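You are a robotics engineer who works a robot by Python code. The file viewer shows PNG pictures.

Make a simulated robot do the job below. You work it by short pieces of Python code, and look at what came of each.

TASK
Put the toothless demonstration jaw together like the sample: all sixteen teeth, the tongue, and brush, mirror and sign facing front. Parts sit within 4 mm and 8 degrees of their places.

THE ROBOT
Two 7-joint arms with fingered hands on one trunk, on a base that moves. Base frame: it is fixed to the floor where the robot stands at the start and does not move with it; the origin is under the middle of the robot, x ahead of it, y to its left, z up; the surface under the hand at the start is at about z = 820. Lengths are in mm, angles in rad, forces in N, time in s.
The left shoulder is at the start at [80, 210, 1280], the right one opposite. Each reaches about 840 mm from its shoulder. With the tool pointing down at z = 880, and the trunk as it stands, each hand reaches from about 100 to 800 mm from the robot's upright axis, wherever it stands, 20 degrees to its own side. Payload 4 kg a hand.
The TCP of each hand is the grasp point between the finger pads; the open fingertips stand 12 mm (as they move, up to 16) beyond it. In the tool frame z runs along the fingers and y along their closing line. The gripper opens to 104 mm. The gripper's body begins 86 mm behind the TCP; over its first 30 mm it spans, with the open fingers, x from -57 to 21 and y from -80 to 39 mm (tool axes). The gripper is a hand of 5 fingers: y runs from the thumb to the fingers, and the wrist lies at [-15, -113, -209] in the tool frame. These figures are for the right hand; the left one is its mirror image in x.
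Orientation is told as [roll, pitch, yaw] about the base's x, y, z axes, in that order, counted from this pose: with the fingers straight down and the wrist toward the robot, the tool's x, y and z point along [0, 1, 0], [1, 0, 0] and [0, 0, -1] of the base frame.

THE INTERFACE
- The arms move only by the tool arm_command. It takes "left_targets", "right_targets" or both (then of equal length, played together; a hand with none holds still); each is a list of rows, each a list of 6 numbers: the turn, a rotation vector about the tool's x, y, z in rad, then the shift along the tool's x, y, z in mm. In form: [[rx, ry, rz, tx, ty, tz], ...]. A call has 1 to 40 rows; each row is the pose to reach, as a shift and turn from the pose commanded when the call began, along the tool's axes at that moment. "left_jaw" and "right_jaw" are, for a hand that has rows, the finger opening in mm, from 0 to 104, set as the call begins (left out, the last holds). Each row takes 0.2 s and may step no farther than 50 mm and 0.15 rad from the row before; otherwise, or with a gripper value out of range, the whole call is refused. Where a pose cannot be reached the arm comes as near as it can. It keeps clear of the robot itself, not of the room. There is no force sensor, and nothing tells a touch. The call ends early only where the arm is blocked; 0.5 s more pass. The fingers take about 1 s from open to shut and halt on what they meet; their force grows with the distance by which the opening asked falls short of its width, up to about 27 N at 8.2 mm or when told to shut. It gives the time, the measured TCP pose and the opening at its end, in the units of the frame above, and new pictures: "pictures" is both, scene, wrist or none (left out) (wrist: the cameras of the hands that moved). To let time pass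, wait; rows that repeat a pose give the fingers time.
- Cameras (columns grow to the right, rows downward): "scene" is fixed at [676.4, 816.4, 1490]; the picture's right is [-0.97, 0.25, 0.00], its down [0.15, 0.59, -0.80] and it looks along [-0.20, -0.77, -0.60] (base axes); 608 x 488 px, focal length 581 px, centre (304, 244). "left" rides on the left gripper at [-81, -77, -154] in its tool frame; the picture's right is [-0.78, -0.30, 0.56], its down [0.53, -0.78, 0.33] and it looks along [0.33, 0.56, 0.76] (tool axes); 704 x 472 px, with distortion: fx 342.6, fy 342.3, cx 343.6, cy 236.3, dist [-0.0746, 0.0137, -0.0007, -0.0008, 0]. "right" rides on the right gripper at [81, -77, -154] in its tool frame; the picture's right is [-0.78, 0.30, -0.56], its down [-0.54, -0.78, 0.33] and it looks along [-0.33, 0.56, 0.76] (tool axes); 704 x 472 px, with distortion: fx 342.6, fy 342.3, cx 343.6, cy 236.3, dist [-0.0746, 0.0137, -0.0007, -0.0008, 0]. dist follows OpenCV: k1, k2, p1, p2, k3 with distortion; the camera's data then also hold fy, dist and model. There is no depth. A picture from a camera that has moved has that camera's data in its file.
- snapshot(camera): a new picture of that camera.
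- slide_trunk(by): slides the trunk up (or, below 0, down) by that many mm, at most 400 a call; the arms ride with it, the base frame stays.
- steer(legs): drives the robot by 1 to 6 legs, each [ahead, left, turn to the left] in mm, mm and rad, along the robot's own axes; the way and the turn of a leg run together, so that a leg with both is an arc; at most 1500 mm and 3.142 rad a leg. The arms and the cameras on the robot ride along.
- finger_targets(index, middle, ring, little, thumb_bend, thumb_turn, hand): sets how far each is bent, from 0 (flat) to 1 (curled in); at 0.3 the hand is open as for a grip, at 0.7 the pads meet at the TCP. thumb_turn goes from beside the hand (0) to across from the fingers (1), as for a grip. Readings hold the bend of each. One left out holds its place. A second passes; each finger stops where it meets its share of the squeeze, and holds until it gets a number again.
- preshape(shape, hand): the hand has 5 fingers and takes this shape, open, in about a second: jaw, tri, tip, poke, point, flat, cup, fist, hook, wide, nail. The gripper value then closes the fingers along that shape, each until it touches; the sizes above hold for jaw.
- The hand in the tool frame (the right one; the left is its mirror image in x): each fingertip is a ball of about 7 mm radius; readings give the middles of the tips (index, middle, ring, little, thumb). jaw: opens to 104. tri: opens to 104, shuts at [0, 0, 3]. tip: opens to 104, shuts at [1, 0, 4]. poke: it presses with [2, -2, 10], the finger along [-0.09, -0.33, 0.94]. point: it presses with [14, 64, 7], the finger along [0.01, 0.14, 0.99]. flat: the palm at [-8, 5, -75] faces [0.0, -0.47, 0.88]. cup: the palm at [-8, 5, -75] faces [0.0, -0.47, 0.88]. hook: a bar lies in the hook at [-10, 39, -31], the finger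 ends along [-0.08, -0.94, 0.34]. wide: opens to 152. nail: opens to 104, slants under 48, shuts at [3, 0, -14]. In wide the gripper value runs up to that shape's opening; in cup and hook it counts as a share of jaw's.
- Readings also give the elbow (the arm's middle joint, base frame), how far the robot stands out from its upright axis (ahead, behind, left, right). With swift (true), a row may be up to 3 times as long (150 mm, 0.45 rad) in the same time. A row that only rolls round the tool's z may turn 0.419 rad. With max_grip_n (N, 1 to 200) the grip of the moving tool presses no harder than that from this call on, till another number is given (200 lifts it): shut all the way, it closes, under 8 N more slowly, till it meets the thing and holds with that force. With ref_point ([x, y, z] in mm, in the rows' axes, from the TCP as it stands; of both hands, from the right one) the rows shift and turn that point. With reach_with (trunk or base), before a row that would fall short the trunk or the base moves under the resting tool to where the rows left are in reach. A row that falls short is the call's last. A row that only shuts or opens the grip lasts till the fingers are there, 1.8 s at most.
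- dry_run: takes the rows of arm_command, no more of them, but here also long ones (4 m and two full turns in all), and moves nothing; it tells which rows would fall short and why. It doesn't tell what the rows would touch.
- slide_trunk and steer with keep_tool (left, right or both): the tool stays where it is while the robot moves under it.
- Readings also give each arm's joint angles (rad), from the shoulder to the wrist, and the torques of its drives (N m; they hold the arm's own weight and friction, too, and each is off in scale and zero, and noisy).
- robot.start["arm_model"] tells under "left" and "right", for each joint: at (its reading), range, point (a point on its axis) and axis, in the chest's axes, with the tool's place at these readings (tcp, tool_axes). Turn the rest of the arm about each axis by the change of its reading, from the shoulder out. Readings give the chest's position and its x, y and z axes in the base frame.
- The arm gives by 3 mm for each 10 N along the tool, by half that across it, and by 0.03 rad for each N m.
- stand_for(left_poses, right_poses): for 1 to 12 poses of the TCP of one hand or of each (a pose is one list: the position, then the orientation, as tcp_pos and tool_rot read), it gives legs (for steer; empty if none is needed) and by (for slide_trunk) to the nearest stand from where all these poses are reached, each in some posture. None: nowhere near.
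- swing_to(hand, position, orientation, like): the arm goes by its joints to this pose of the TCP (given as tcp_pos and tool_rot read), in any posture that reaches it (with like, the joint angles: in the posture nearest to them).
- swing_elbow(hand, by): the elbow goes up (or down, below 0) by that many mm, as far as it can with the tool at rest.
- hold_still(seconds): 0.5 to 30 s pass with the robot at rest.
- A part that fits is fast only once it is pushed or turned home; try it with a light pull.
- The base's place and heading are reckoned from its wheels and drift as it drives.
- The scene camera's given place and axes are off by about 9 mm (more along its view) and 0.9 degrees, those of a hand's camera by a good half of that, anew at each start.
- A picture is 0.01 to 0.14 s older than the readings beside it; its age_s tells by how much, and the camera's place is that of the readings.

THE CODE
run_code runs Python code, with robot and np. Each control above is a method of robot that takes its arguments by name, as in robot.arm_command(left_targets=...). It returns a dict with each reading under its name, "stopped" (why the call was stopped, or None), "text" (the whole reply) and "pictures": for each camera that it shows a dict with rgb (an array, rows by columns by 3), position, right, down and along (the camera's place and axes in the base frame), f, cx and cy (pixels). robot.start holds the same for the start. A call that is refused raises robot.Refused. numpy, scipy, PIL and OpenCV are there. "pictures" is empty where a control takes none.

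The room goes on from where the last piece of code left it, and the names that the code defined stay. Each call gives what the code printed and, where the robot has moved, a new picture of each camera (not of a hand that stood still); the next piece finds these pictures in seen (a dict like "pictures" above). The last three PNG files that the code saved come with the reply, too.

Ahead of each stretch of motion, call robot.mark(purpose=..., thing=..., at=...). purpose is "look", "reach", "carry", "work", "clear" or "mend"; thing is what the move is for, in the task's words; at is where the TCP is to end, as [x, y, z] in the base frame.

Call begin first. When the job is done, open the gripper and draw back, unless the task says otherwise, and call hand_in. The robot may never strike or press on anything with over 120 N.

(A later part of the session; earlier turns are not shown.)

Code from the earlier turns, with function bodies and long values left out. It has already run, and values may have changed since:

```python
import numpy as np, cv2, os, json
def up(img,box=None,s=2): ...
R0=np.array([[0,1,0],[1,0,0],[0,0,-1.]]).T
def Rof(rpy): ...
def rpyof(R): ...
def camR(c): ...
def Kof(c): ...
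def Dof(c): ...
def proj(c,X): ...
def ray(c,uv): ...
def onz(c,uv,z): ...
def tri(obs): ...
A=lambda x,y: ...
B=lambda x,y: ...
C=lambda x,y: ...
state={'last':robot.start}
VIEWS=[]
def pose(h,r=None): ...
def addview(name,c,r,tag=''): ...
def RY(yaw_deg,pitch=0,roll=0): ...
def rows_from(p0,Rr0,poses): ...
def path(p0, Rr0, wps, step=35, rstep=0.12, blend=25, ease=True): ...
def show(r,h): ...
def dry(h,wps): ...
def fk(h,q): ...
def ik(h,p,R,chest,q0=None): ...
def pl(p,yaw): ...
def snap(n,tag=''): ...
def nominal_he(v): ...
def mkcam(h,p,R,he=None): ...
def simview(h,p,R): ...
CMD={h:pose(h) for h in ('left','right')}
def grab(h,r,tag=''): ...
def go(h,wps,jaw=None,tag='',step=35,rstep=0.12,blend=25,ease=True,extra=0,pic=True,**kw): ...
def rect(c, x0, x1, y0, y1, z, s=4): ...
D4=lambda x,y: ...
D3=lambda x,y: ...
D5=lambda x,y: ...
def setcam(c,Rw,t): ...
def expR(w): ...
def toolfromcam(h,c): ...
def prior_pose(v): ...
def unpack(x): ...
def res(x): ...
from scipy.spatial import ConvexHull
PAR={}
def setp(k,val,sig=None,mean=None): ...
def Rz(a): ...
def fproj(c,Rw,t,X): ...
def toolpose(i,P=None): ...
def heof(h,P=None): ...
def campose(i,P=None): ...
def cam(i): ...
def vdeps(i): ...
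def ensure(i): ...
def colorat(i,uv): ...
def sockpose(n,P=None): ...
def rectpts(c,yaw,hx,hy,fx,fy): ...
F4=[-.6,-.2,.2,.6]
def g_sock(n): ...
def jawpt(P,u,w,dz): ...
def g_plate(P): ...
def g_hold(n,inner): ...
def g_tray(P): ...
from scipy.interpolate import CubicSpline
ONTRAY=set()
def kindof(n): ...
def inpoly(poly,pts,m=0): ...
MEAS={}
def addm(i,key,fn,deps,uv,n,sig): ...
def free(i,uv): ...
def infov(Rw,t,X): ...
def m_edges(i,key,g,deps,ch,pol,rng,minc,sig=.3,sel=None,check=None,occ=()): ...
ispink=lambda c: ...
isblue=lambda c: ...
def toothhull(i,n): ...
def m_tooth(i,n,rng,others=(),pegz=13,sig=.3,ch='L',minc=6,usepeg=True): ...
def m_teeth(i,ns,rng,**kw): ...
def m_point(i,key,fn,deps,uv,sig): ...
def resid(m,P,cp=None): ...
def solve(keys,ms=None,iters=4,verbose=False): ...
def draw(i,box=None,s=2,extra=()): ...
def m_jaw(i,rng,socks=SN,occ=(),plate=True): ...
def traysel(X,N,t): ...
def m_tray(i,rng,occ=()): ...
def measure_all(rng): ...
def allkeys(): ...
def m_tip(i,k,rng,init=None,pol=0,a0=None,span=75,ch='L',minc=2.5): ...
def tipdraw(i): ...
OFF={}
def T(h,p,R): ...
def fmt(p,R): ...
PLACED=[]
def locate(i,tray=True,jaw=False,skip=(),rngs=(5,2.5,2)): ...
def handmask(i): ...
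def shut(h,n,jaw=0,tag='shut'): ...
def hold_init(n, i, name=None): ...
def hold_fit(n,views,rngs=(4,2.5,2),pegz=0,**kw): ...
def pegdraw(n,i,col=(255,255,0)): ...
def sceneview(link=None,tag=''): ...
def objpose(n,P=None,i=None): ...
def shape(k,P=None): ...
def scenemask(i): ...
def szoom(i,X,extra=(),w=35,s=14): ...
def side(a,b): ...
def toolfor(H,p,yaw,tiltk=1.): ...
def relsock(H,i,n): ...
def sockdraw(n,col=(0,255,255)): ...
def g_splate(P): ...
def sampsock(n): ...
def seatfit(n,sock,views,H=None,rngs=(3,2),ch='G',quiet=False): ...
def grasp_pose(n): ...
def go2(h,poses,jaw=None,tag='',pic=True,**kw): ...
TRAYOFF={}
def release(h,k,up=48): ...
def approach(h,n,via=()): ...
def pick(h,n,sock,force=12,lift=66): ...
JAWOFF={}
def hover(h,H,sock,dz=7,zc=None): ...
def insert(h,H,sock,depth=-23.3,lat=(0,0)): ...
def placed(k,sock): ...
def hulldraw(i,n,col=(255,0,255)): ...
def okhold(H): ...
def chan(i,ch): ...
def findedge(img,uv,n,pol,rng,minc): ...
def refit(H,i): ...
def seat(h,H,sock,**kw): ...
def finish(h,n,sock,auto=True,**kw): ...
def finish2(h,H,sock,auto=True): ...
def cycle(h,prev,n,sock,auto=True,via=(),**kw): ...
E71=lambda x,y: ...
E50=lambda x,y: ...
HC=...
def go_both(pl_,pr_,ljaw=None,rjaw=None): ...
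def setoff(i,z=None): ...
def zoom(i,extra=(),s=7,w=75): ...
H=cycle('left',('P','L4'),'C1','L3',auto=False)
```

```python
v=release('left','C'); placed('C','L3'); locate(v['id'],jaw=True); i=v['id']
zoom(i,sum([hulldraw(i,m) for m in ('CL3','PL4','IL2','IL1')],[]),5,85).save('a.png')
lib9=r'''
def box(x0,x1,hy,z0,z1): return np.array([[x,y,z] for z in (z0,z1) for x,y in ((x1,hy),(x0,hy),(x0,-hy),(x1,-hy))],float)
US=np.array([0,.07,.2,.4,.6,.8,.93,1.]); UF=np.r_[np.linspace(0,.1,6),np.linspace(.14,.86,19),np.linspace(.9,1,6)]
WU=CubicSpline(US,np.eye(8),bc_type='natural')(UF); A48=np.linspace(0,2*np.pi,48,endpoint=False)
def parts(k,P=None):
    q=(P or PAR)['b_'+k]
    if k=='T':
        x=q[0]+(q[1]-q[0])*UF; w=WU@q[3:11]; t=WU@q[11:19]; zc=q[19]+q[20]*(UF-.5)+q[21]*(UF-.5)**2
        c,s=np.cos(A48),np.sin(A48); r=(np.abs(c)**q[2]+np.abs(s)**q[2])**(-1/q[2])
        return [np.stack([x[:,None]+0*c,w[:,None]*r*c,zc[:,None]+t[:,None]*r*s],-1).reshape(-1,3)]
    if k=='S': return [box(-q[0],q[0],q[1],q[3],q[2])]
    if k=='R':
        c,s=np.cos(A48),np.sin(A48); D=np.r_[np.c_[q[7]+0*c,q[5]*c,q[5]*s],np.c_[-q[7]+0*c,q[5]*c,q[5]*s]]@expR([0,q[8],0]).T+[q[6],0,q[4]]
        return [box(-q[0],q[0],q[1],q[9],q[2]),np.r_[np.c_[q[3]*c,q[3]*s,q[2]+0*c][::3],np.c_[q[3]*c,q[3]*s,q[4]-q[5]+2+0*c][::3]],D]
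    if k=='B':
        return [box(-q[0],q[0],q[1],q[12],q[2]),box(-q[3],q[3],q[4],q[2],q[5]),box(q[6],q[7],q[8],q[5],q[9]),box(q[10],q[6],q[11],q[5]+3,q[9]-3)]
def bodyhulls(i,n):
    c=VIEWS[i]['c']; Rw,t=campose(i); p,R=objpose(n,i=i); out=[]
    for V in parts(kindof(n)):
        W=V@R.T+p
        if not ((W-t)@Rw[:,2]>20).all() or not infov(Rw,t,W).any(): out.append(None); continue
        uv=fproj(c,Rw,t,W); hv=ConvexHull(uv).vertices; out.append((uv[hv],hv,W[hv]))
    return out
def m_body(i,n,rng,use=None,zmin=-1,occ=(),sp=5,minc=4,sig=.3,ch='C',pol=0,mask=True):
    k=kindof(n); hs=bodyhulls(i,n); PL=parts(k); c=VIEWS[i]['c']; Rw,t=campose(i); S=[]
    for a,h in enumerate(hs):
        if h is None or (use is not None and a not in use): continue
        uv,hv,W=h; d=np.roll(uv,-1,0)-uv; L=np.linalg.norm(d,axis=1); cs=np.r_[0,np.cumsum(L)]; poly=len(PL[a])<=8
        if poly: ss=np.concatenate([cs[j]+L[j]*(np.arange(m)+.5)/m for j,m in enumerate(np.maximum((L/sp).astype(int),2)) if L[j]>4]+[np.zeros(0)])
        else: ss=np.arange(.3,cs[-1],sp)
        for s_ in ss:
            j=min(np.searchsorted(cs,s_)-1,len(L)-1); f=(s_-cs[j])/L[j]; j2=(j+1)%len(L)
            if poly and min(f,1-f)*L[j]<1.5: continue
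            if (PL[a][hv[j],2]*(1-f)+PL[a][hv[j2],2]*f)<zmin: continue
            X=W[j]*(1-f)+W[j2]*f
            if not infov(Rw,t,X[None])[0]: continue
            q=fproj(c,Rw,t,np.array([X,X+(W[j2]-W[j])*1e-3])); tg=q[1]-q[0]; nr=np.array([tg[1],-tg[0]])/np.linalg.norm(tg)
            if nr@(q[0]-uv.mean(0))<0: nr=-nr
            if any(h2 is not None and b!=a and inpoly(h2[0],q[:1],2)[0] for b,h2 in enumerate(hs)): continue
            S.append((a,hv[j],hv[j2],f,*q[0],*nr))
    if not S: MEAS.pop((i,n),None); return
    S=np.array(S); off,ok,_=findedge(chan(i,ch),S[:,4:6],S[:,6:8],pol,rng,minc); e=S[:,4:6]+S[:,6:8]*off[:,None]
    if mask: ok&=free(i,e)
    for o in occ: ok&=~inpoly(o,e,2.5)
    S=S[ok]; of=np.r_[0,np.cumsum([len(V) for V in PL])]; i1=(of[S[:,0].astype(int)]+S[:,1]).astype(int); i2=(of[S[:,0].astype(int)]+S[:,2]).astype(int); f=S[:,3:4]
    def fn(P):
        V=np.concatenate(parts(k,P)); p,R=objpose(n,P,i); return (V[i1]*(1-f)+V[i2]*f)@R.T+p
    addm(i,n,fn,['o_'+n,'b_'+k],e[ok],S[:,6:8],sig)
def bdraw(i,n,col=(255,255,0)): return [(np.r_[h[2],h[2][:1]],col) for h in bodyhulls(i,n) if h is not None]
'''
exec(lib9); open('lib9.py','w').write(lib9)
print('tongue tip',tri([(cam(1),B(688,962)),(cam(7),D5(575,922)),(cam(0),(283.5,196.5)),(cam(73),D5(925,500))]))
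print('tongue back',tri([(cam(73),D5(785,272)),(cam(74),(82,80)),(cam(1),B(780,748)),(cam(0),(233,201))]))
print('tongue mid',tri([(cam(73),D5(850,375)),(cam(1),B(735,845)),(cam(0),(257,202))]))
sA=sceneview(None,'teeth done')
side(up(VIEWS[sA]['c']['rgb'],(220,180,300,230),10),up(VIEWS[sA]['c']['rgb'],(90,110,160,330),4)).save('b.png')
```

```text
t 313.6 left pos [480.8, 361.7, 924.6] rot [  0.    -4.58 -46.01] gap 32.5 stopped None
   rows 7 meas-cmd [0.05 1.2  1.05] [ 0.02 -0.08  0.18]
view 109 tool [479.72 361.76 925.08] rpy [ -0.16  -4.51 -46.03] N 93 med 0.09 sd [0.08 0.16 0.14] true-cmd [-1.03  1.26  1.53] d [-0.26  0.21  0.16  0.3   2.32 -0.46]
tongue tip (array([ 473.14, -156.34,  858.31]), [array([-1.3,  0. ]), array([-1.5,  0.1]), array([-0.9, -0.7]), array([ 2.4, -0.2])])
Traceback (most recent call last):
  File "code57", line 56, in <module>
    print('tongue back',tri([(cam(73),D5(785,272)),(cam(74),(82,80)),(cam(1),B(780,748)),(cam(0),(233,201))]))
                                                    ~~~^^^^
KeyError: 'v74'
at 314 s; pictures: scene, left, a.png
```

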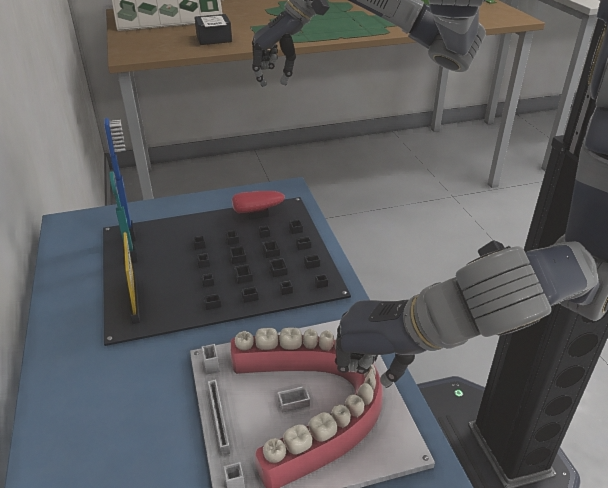

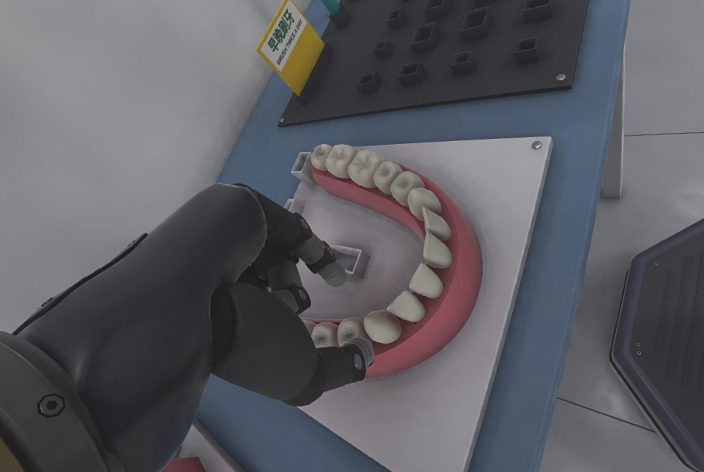

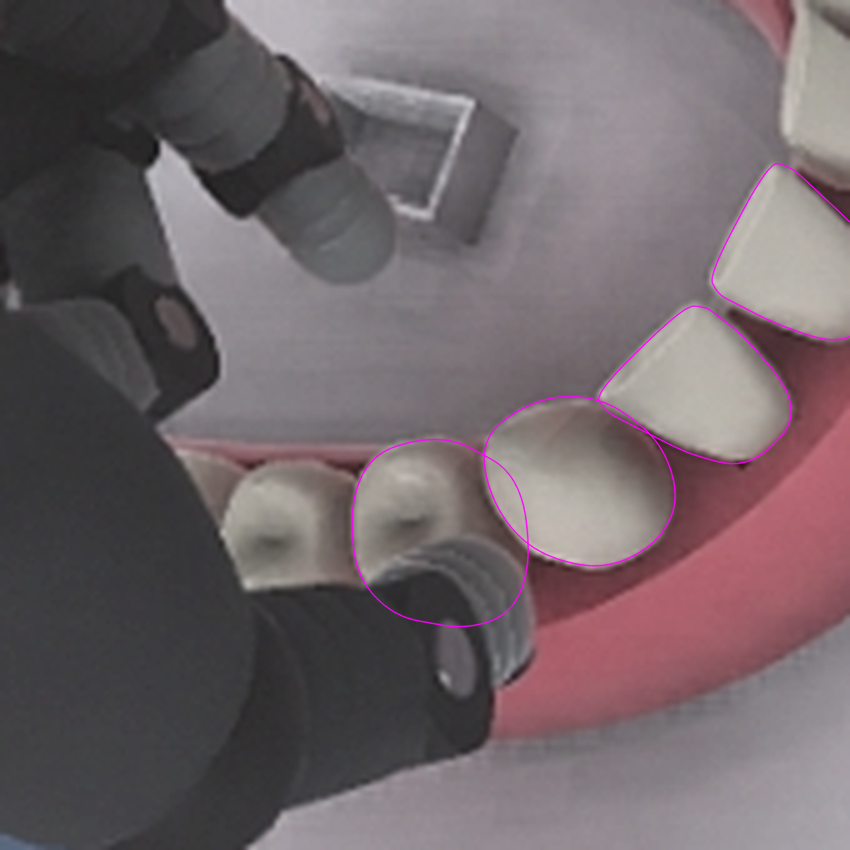

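```python
locate(74)
print('tongue back',tri([(cam(73),D5(785,272)),(cam(74),(82,80)),(cam(1),B(780,748)),(cam(0),(233,201))]))
print('tongue mid',tri([(cam(73),D5(850,375)),(cam(1),B(735,845)),(cam(0),(257,202))]))
sA=sceneview(None,'teeth done')
# tongue frame: origin under the peg's middle; provisional until tied to the sample's holder
setp('b_T',[-60,40,2.5, 5,11,17,21.5,24,24,22,16, 3,6,9,11.5,13,13,11.5,8, 33,0,0],[8,8,.5]+[4]*8+[3]*8+[6,8,5])
ONTRAY.add('T'); setp('o_T',[532,-155,0,PAR['tray'][3],0,0],[1e-6,5,1e-6,.05,1e-6,1e-6])
TV=[1,7,48,50,73,75,76,74,sA,11]
for rng in (9,6,4,2.5,2):
    for i in TV: m_body(i,'T',rng,ch='RG',pol=-1,minc=3)
    sd,med,N=solve(['b_T','o_T'],iters=2); print(rng,med,N)
print(PAR['b_T'],PAR['o_T'])
side(side(szoom(73,[525,-155,858],bdraw(73,'T'),85,3.5),szoom(sA,[525,-155,858],bdraw(sA,'T'),35,8)),szoom(7,[525,-155,858],bdraw(7,'T'),70,3.5)).save('a.png')
```

```text
view 74 tool [ 438.42 -381.49 1008.64] rpy [ 0.28  0.23 -5.26] N 26 med 0.08 sd [0.32 0.31 0.5 ] true-cmd [-1.58 -1.49 -1.36] d [-0.52 -0.9  -0.22 -1.31  0.48 -0.18]
tongue back (array([ 574.1 , -152.21,  864.53]), [array([-0.5, -0.5]), array([-2.6,  0.1]), array([1.2, 0.6]), array([-0.5,  0.4])])
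tongue mid (array([ 526.76, -153.55,  854.8 ]), [array([ 0.3, -0. ]), array([-0.7,  0.4]), array([-0.5, -0.2])])
9 0.6421951095637441 483
6 0.27253706637402453 502
4 0.25822128501184693 506
2.5 0.24763396983451677 501
2 0.24483032686775774 499
[-60.63  42.52   2.5    5.19  12.78  19.82  24.88  26.77  27.18  22.87  16.34   2.44   6.52   8.46   9.73  10.79  10.59  14.63   6.06  35.59   0.16   0.65] [ 532.   -152.79    0.      0.02    0.      0.  ]
at 314 s; pictures: a.png
```

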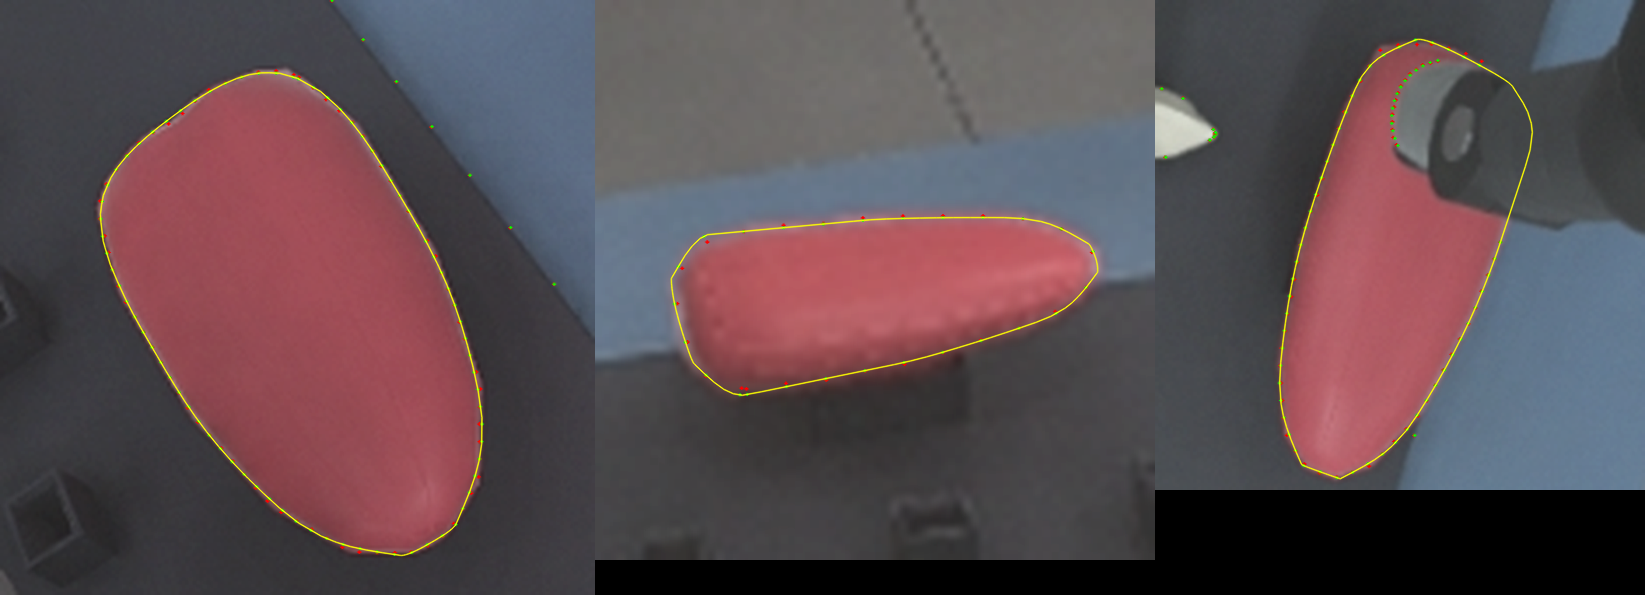

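```python
solve(['samp'],iters=1)
def sampt(u,w,dz): j=PAR['samp']; return Rz(j[2])@np.array([u,w,0])+[j[0],j[1],PAR['jaw'][2]+dz]
ZP=PAR['jplate'][1]
c=sampt(*PAR['h_tongue'][:2],ZP); setp('o_Ts',np.r_[c,PAR['samp'][2],0,0],[10,3,3,.01,1e-6,1e-6])
for rng in (9,5,2.5,2):
    m_body(6,'Ts',rng,ch='RG',pol=-1,minc=3); sd,med,N=solve(['o_Ts'],iters=2)
print('sample tongue vs holder',Rz(-PAR['samp'][2])@(PAR['o_Ts'][:3]-c),sd['o_Ts'],med,N)
im1=szoom(6,c+[0,0,35],bdraw(6,'Ts'),75,4)
setp('b_S',[2,50,107,17],[.7,2,3,1e-6]); setp('o_S',[776,47,0,PAR['tray'][3],0,-.07],[4,4,1e-6,.04,.02,.05])
setp('b_R',[6.5,6.5,110,3,162,19,0,2,0,3],[1.5,1.5,4,1,4,3,2,1,.3,1e-6]); setp('o_R',[775,-69,0,PAR['tray'][3],0,.03],[4,4,1e-6,.06,.04,.04])
setp('b_B',[6,10,132,4,6,181,-4,4,13,240,-20,10,3],[1.5,1.5,4,1.5,1.5,5,2,2,3,5,4,2,1e-6]); setp('o_B',[781,-139,0,PAR['tray'][3],0,-.04],[4,4,1e-6,.06,.04,.04])
for n in 'SRB': ONTRAY.add(n)
BV=[1,2,3,7,8,9,11,18,20,24,26,30,32,42,44,48,50,70,71,72,73,75,76,77,80,82,86,88,92,94,104,106]
for rng in (6,4,2.5,2):
    for i in BV:
        hs={n:[h[0] for h in bodyhulls(i,n) if h is not None] for n in 'SRB'}
        for n,zm in (('S',21),('R',32),('B',35)):
            m_body(i,n,rng,zmin=zm,occ=sum([hs[m] for m in 'SRB' if m!=n],[]),sp=8,minc=5,use=[0,1,2])
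    sd,med,N=solve(['b_S','o_S','b_R','o_R','b_B','o_B'],iters=2); print(rng,med,N)
for n in 'SRB': print(n,PAR['b_'+n],PAR['o_'+n][:2],np.degrees(PAR['o_'+n][3:]))
ex=lambda i:bdraw(i,'S')+bdraw(i,'R')+bdraw(i,'B')
draw(32,(290,0,650,180),4,ex(32)).save('a.png')
side(im1,draw(sA,(90,110,160,330),5,ex(sA))).save('b.png')
draw(104,(0,0,500,250),2.8,ex(104)).save('c.png')
```

```text
sample tongue vs holder [ 6.52 -0.07 -1.52] [0.16 0.09 0.31 0.   0.   0.  ] 0.22819867059781707 60
6 0.15806888349477025 2577
4 0.1357697936184752 2601
2.5 0.13019628823252266 2594
2 0.13009814895139085 2593
S [  2.05  50.05 106.27  17.  ] [772.55  46.11] [ 1.27  0.03 -2.7 ]
R [  6.48   6.39 111.35   3.26 161.63  19.79   0.08   2.33   0.01   3.  ] [775.52 -69.19] [ 1.04 -0.01 -0.18]
B [  5.67  10.05 131.22   3.41   5.61 182.47  -2.32   2.03  12.3  241.59 -20.    10.     3.  ] [ 776.45 -139.54] [ 0.67 -0.01 -0.94]
at 314 s; pictures: a.png, b.png, c.png
```

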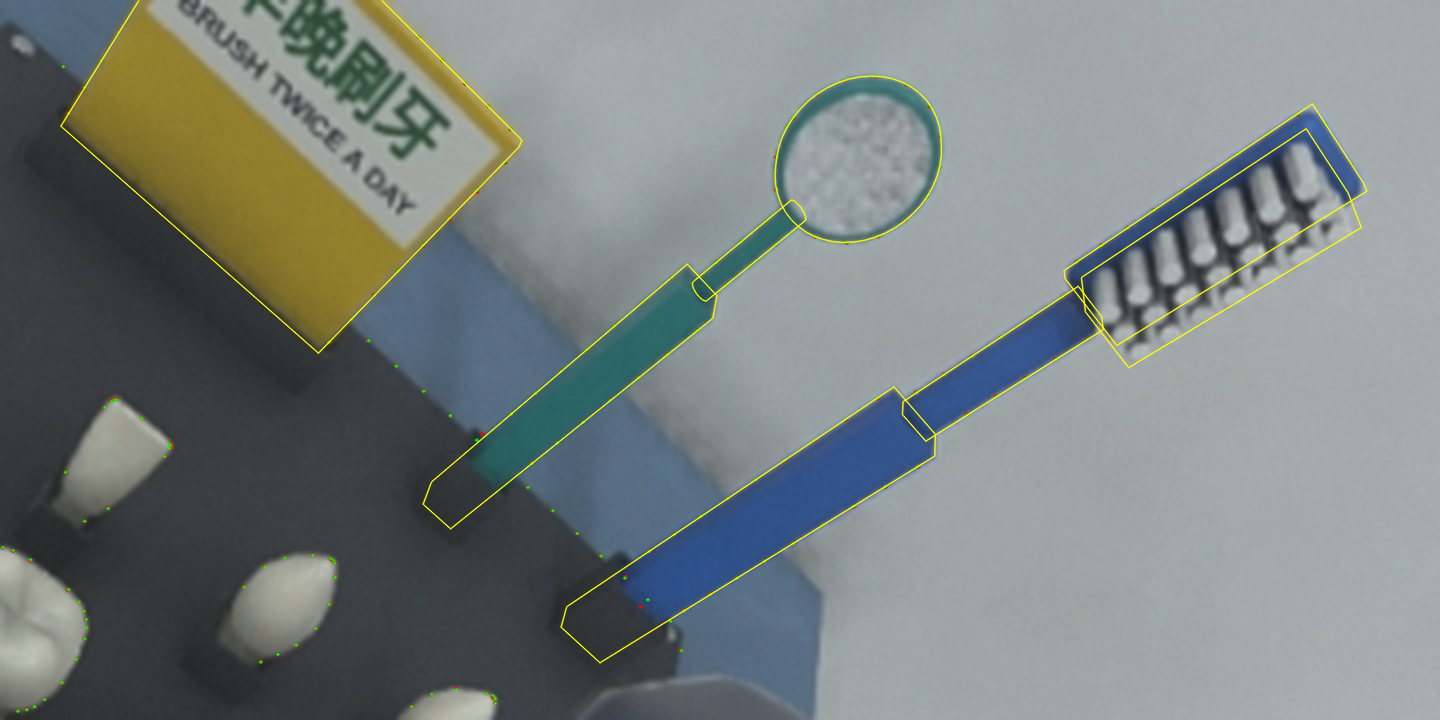

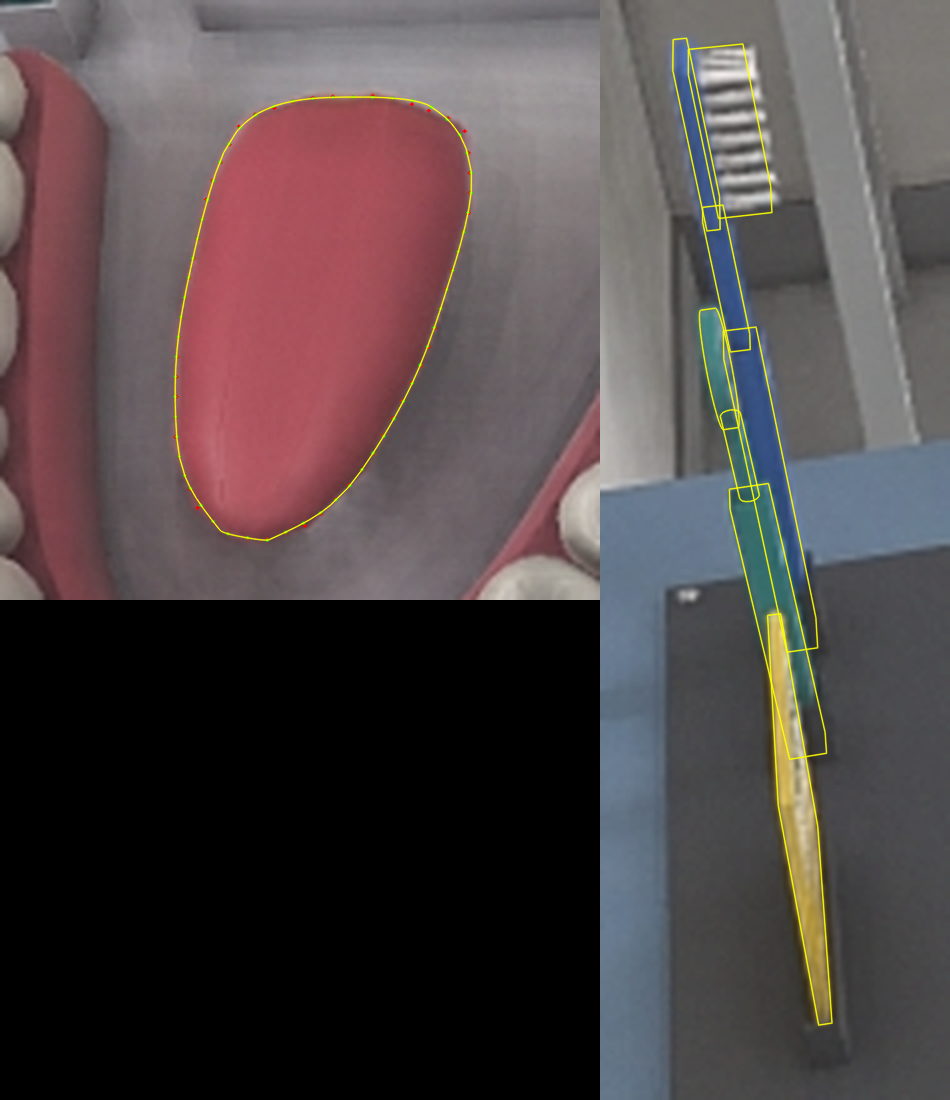

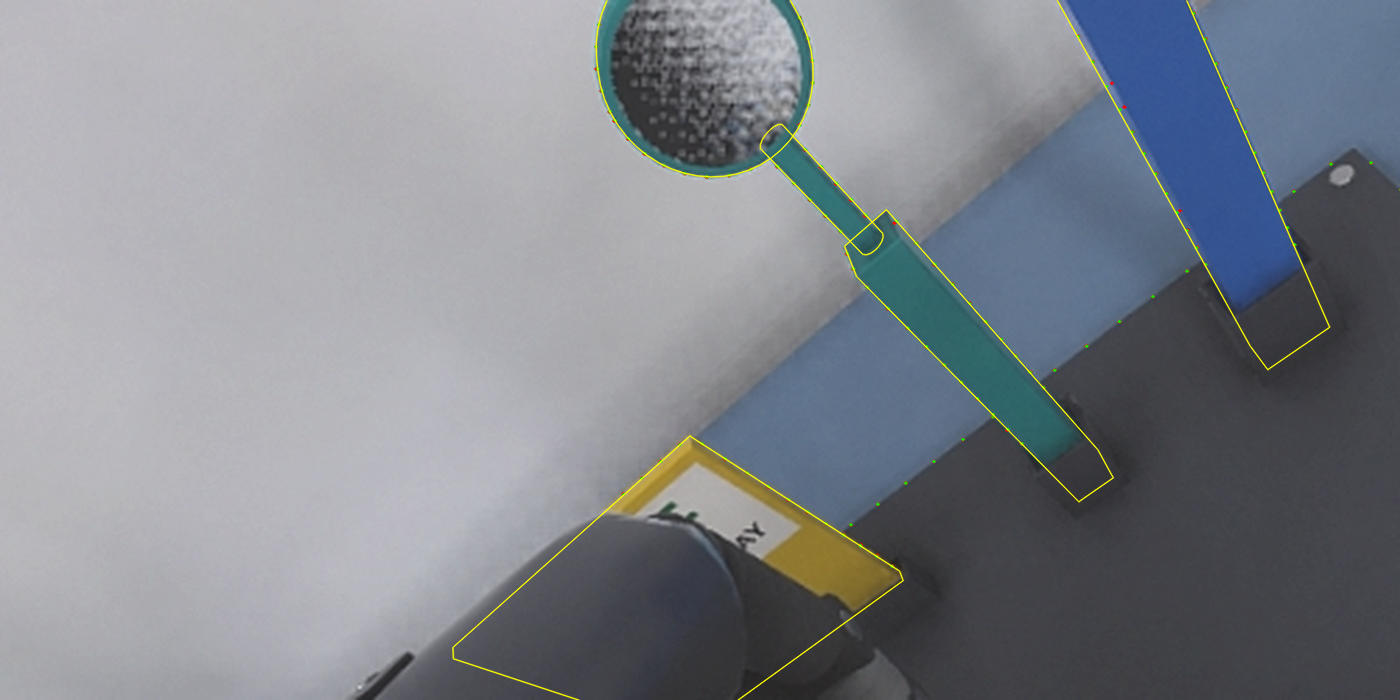

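```python
p,R=objpose('T'); gT=p+R@[2,0,35.6+3.3]; RT=Rz(PAR['tray'][3]-np.pi/2)@R0
robot.mark(purpose='reach',thing='tongue',at=[float(x) for x in gT])
OFF['left']=TRAYOFF['left']
poses=path(*CMD['left'],[((505,200,945),RY(-62)),T('left',gT+[0,15,62],RT),T('left',gT+[0,0,30],RT)],blend=18)
d=robot.dry_run(left_targets=rows_from(*CMD['left'],poses)); print(d['text'].split('\n')[0])
if 'every row' in d['text']:
    r=robot.preshape(shape='tri',hand='left'); state['last']=r; print(r['left_fingertips'],r['left_finger_gap'])
    v=go2('left',poses,jaw=68,tag='pre T'); i=v['id']; print(v['tips'],state['last']['left_joint angles'])
    locate(i); setoff(i,0)
    draw(i,None,2,bdraw(i,'T')+tipdraw(i)).save('a.png')
```

```text
every row is in reach
[[-8.1, 56.2, 2.7], [9.7, 53.1, 4.5], [24.6, -7.2, -54.8], [35.9, -8.8, -62.7], [-0.3, -58.9, 2.6]] 100.0
t 318.6 left pos [534.0, -151.6, 890.3] rot [  0.06   0.17 -88.75] gap 68.7 stopped None
   rows 18 meas-cmd [-1.41  1.61 -1.09] [-0.04  0.11 -0.03]
[[ -8.3  41.3   3.8]
 [  8.6  41.1   3.8]
 [ 24.6  -7.2 -54.8]
 [ 36.8  -8.2 -61.4]
 [  0.  -41.8   2.9]] [-0.593, 0.958, -0.731, 0.717, 0.93, -0.983, -0.616]
view 111 tool [ 534.19 -152.78  891.46] rpy [  0.09   0.15 -88.78] N 17 med 0.08 sd [0.13 0.31 0.54] true-cmd [-1.22  0.42  0.08] d [ 0.23 -1.11  0.56 -0.71  0.07 -0.51]
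at 319 s; pictures: scene, left, a.png
```

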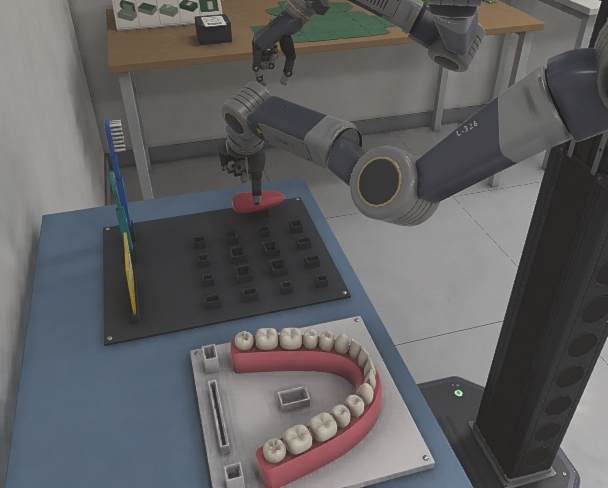

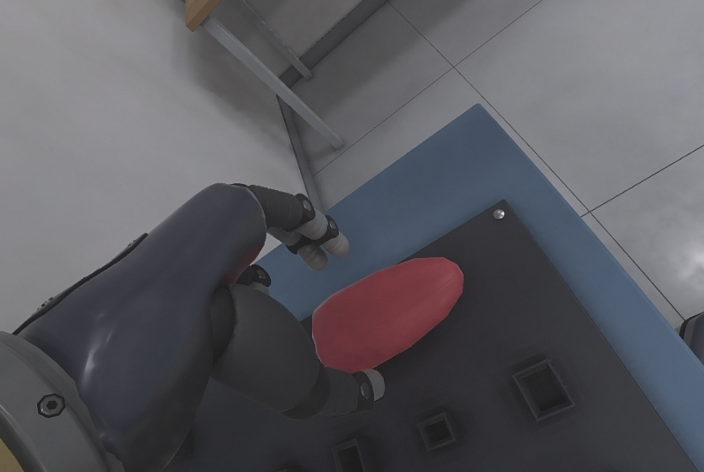

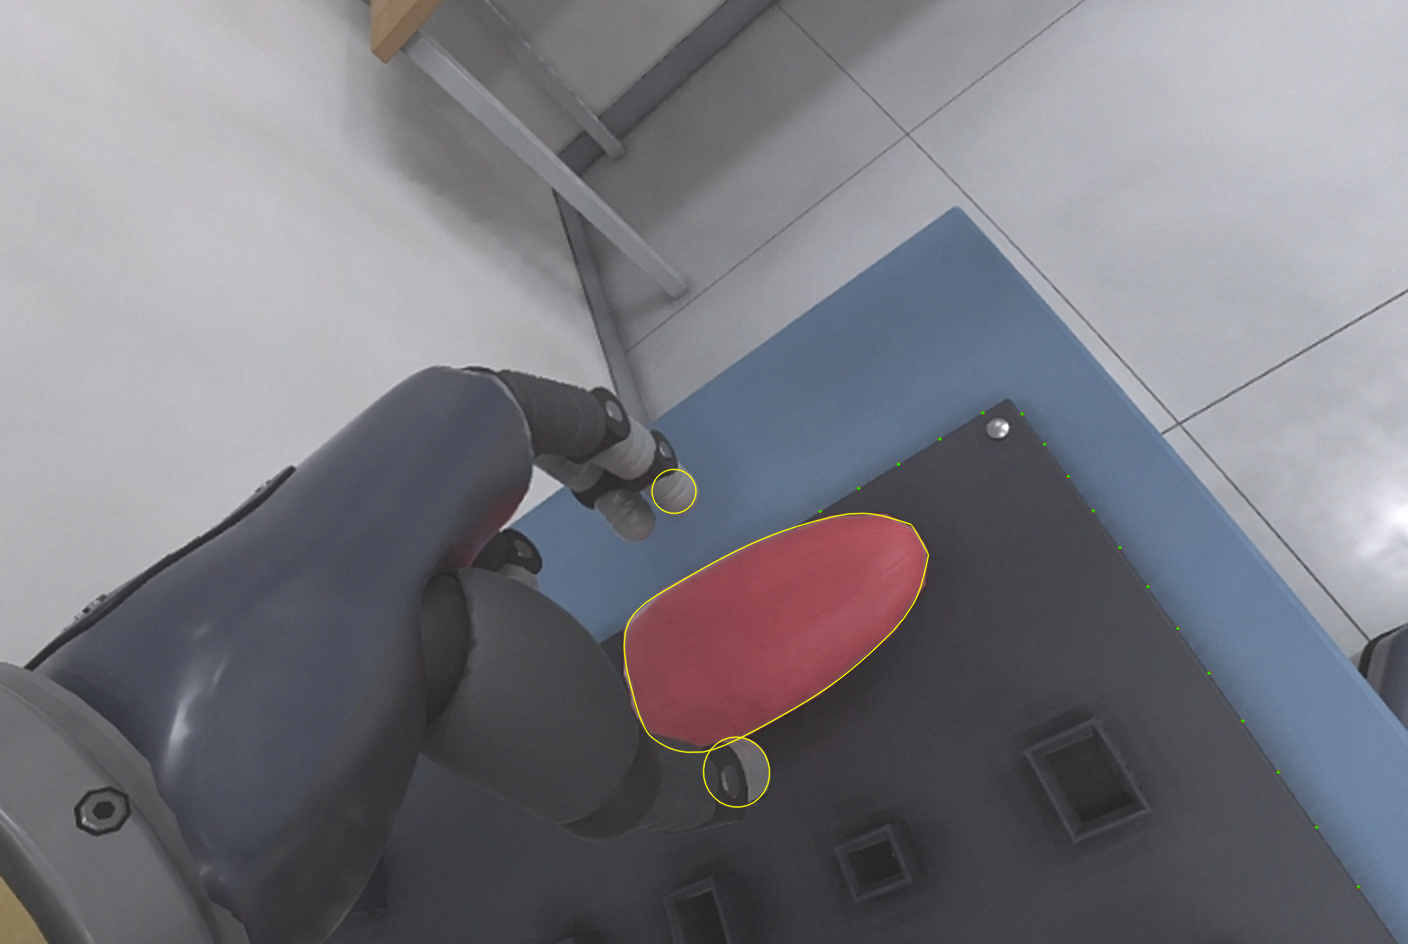

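```python
def locate2(i,bodies=(),jaw=False,skip=(),teeth=False):
    ensure(i)
    for rng in (5,2.5,2):
        occ=[h[0] for n in list(bodies)+list(skip) for h in bodyhulls(i,n) if h is not None]
        for n in bodies:
            o2=[h[0] for m in list(bodies)+list(skip) if m!=n for h in bodyhulls(i,m) if h is not None]
            if n[0]=='T': m_body(i,n,rng,ch='RG',pol=-1,minc=3,sig=.6,occ=o2)
            else: m_body(i,n,rng,zmin=dict(S=22,R=32,B=35)[n[0]],occ=o2,sp=8,minc=5,use=[0,1,2])
        hs=[h for h in (toothhull(i,n) for n in PLACED) if h is not None]
        m_tray(i,rng,occ+hs)
        if jaw:
            m_jaw(i,rng,[],occ=occ+hs)
            for n in HC:
                if n in DONE: continue
                m_edges(i,'hi'+n,g_hold(n,True),['jaw','h_'+n],'L',1,min(rng,1.5),5,occ=occ+hs,sig=.5)
                m_edges(i,'ho'+n,g_hold(n,False),['jaw','h_'+n,'wall'],'L',-1,min(rng,1.5),4,occ=occ+hs,sig=.5)
        sd,med,N=solve(['v%d'%i],[m for (j,k),m in MEAS.items() if j==i and k not in skip and not k.startswith('@') and not k.startswith('tip') and (rng<4 or k[0]!='h')],iters=2)
    p,R=toolpose(i); v=VIEWS[i]
    print('view',i,'tool',fmt(p,R),'N',N,'med %.2f'%med,'sd',sd['v%d'%i][:3],'true-cmd',p-v['cmd'][0],'d',PAR['v%d'%i])
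DONE=[]
def body_fit(H,views,rngs=(5,3,2),**kw):
    for rng in rngs:
        for i in views: m_body(i,H,rng,**kw)
        sd,med,N=solve(['o_'+H],[MEAS[(i,H)] for i in views if (i,H) in MEAS],iters=2)
    q=PAR['o_'+H]; print(H,'foot',q[:3],'yaw,tiltx,tilty',np.degrees(q[3:]),'sd',sd['o_'+H][:3],np.degrees(sd['o_'+H][3:]),'N',N,'med %.2f'%med)
locate2(111,['T']); setoff(111); OFF['left'][0][2]=.5
v=go2('left',path(*CMD['left'],[T('left',gT,RT)],step=13),tag='around T'); i=v['id']; locate2(i,['T']); i0=i
H=hold_init('T',i); print(PAR['o_'+H])
v=shut('left',14); i=v['id']; locate2(i,[],skip=[H]); print(v['tips'])
cT=jawpt(PAR,*PAR['h_tongue'][:2],ZP)
robot.mark(purpose='carry',thing='tongue',at=[float(x) for x in cT+[8,0,39]])
p0,Rr=CMD['left']; v=go2('left',path(p0,Rr,[(p0+[0,0,55],Rr)],step=18),tag='lift T'); i=v['id']; locate2(i,[],skip=[H])
body_fit(H,[i],ch='RG',pol=-1,minc=3,sig=.6); print(v['tips'])
si=sceneview(i)
side(draw(i,(260,200,520,420),3.2,bdraw(i,H)),szoom(si,toolpose(i)[0]-[0,0,25],bdraw(si,H),42,9)).save('a.png')
```

```text
view 111 tool [ 534.08 -152.85  891.59] rpy [  0.16   0.17 -88.81] N 78 med 0.21 sd [0.09 0.15 0.35] true-cmd [-1.33  0.35  0.21] d [ 0.12 -1.18  0.69 -0.46 -1.   -0.96]
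t 319.9 left pos [534.3, -151.6, 860.8] rot [  0.06   0.17 -88.75] gap 68.7 stopped None
   rows 5 meas-cmd [-1.03  1.51 -1.39] [ 0.13 -0.04 -0.1 ]
view 112 tool [ 533.95 -152.16  862.19] rpy [  0.13   0.17 -88.75] N 73 med 0.27 sd [0.06 0.15 0.35] true-cmd [-1.38  0.94  0.  ] d [ 0.04 -0.11  0.39  0.07 -0.42  0.26]
[  0.7   -2.04 -38.4    1.57  -0.    -0.  ]
t 321.8 left pos [534.4, -151.8, 860.8] rot [  0.06   0.17 -88.75] gap 43.7 stopped None
   tips [-9.0, 27.7, 4.2] [-0.4, -30.8, 2.8]
   view 113
view 113 tool [ 534.04 -152.5   861.96] rpy [  0.11   0.14 -88.76] N 16 med 0.03 sd [0.1  0.33 0.52] true-cmd [-1.28  0.61 -0.23] d [ 0.04 -0.21  0.12 -0.11  0.04 -0.11]
[[ -9.   27.7   4.2]
 [  8.5  29.4   4.1]
 [ 24.6  -6.9 -60.4]
 [ 34.9  -8.3 -65.7]
 [ -0.4 -30.8   2.8]]
t 323.4 left pos [534.6, -151.1, 917.8] rot [  0.11   0.17 -88.75] gap 43.7 stopped None
   rows 6 meas-cmd [-0.73  2.01  0.61] [ 0.13 -0.1  -0.1 ]
view 114 tool [ 533.84 -152.71  917.85] rpy [  0.07   0.17 -88.73] N 17 med 0.07 sd [0.16 0.29 0.37] true-cmd [-1.49  0.4   0.67] d [ 0.02 -1.37  0.35 -1.03  0.76  0.57]
@T foot [ -0.67  -1.73 -38.59] yaw,tiltx,tilty [90.1   0.7   0.07] sd [0.73 1.06 0.57] [0.79 1.49 0.92] N 44 med 0.36
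[[ -9.   27.7   4.2]
 [  8.   28.8   4.2]
 [ 25.3  -4.  -64.9]
 [ 36.8  -5.7 -70.9]
 [ -1.3 -30.7   3.4]]
at 323 s; pictures: scene, left, a.png
```

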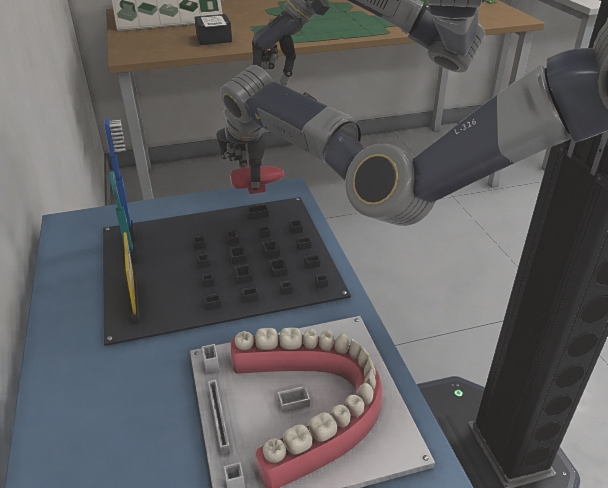

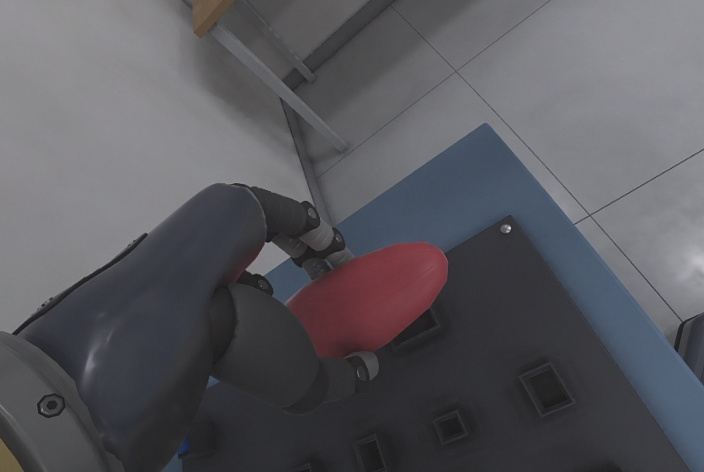

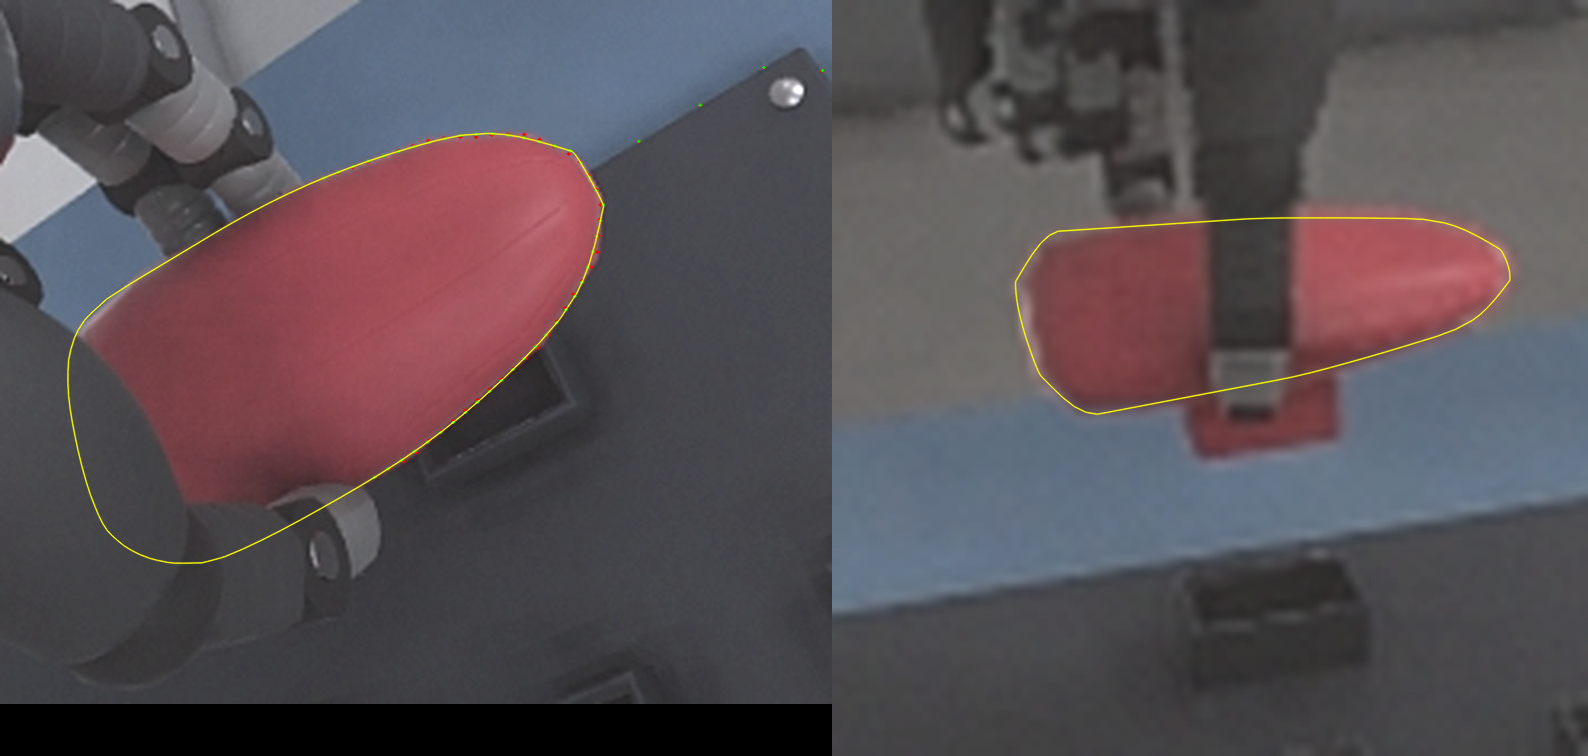

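```python
p,R=objpose('T')
setp('th',[p[0]-6.2,p[1],PAR['tray'][2]+15,17.4,9.35],[3,3,3,.3,.3])
def g_th(inner):
    def f(P): q=P['th']; w=0 if inner else 2.3; return rectpts(q[:3],P['tray'][3],q[3]+w,q[4]+w,np.linspace(-.8,.8,8),F4)
    return f
occ=[h[0] for h in bodyhulls(114,H)]
for rng in (2,1.2,1):
    for j in (114,si):
        m_edges(j,'thi',g_th(True),['th'],'L',1,rng,1.5,occ=occ if j==114 else ()); m_edges(j,'tho',g_th(False),['th'],'L',-1,rng,1.5,occ=occ if j==114 else ())
    sd,med,N=solve(['th'],iters=2)
print(PAR['th'],sd['th'],'holder vs body origin',R.T@(PAR['th'][:3]-p),N,med)
def tpeg(i,H,dx):
    p,R=objpose(H,i=i); W=box(dx-16,dx+16,8,3.7,24)@R.T+p
    return [(W[[0,1,2,3,0]],(0,255,255))]+[(W[[k,k+4]],(0,255,255)) for k in range(4)]
side(draw(114,(370,290,460,370),8),szoom(si,toolpose(114)[0]-[0,0,55],tpeg(si,H,-6.2),26,14)).save('a.png')
```

```text
[ 526.1  -152.82  839.84   17.59    9.37] [0.12 0.24 0.22 0.11 0.2 ] holder vs body origin [-5.9   0.09 16.05] 53 0.25233105272312656
at 323 s; pictures: a.png
```

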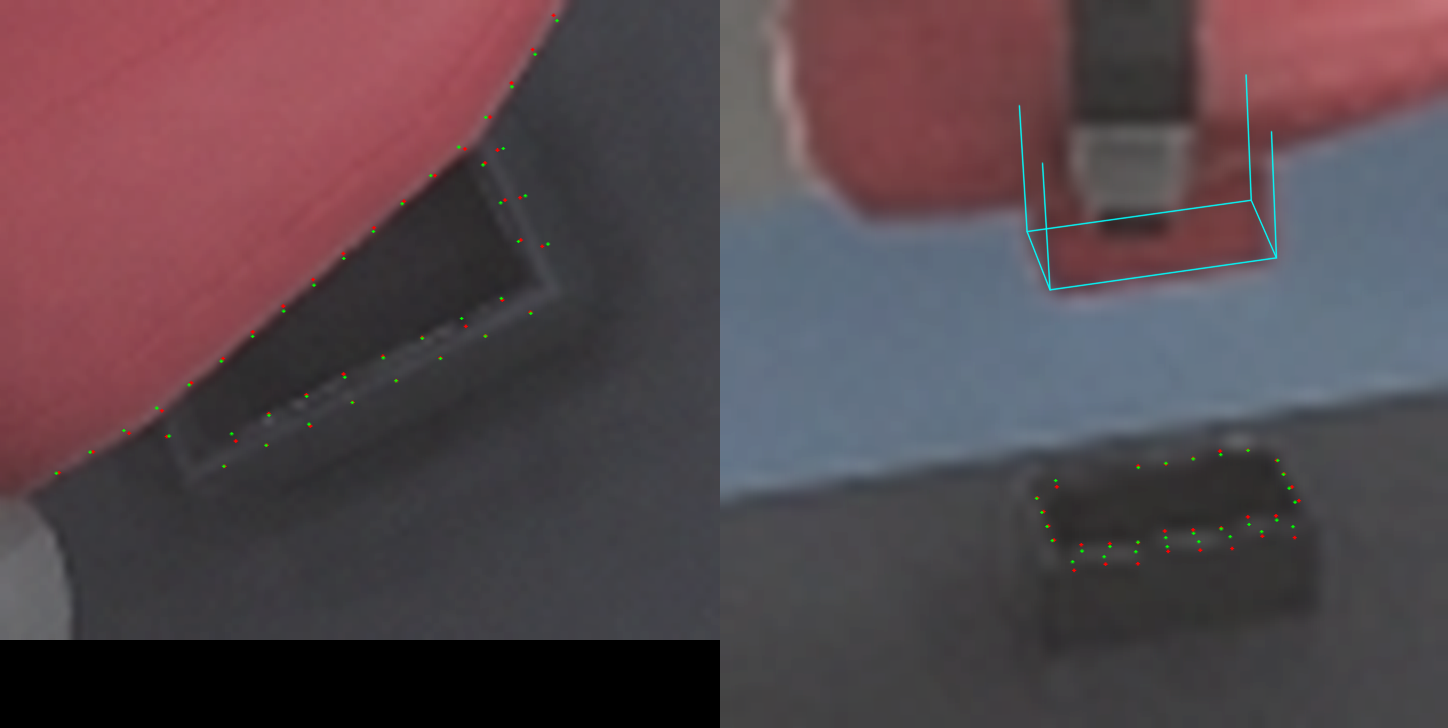

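```python
setoff(114,0)
yJ=PAR['jaw'][3]; cT=jawpt(PAR,PAR['h_tongue'][0]+6.0,PAR['h_tongue'][1]*0,ZP); rim=PAR['h_tongue'][2]-ZP; print(cT,rim)
OFF['left']=(np.array([-.5,1.6,1.5]),JAWOFF['left'][1])
pt,Rt=toolfor(H,cT+[0,0,rim+7],yJ); print(fmt(pt,Rt))
p0,Rr=CMD['left']
a=path(p0,Rr,[((548,20,942),Rr),T('left',pt+[0,0,50],Rt)],blend=15); poses=a+path(*a[-1],[T('left',pt,Rt)],step=13)
d=robot.dry_run(left_targets=rows_from(*CMD['left'],poses)); print(d['text'].split('\n')[0])
if 'every row' in d['text']:
    v=go2('left',poses,tag='hover T'); i=v['id']; DONE.append('tongue'); locate2(i,[],jaw=True,skip=[H])
    old=PAR['o_'+H].copy(); setp('o_'+H,old,[1,1,.4,.03,.02,.02]); body_fit(H,[i],ch='RG',pol=-1,minc=3,sig=.6); print(PAR['o_'+H]-old)
    relsock(H,i,(cT,yJ)); print(state['last']['left_joint angles'])
    si=sceneview(i)
    draw(i,None,2,bdraw(i,H)+sum([hulldraw(i,m) for m in PLACED[:10]],[])).save('a.png')
```

```text
[572.22 317.31 830.43] 15.658488909936516
[574.43 316.73 891.65] rpy [ -0.7   -0.07 -88.83]
every row is in reach
t 328.1 left pos [573.6, 316.4, 889.9] rot [ -0.69   0.   -88.75] gap 43.7 stopped None
   rows 22 meas-cmd [-1.33  1.27 -0.25] [0.11 0.1  0.02]
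view 116 tool [574.16 316.81 890.56] rpy [ -0.65   0.1  -88.7 ] N 85 med 0.11 sd [0.1  0.13 0.09] true-cmd [-0.77  1.68  0.41] d [ 0.71 -0.1   0.39  1.74  0.17 -0.13]
@T foot [ -1.62  -1.16 -38.81] yaw,tiltx,tilty [90.14  1.04  1.34] sd [0.48 0.57 0.38] [0.52 0.81 0.6 ] N 43 med 0.39
[-0.95  0.57 -0.22  0.    0.01  0.02]
  peg foot vs socket (across, along, up) [ 0.3   1.05 21.34] tilt/yaw [ 1.45 -0.39  0.16]
[0.679, 0.525, -0.698, 1.398, 0.993, -1.73, -1.384]
at 328 s; pictures: scene, left, a.png
```

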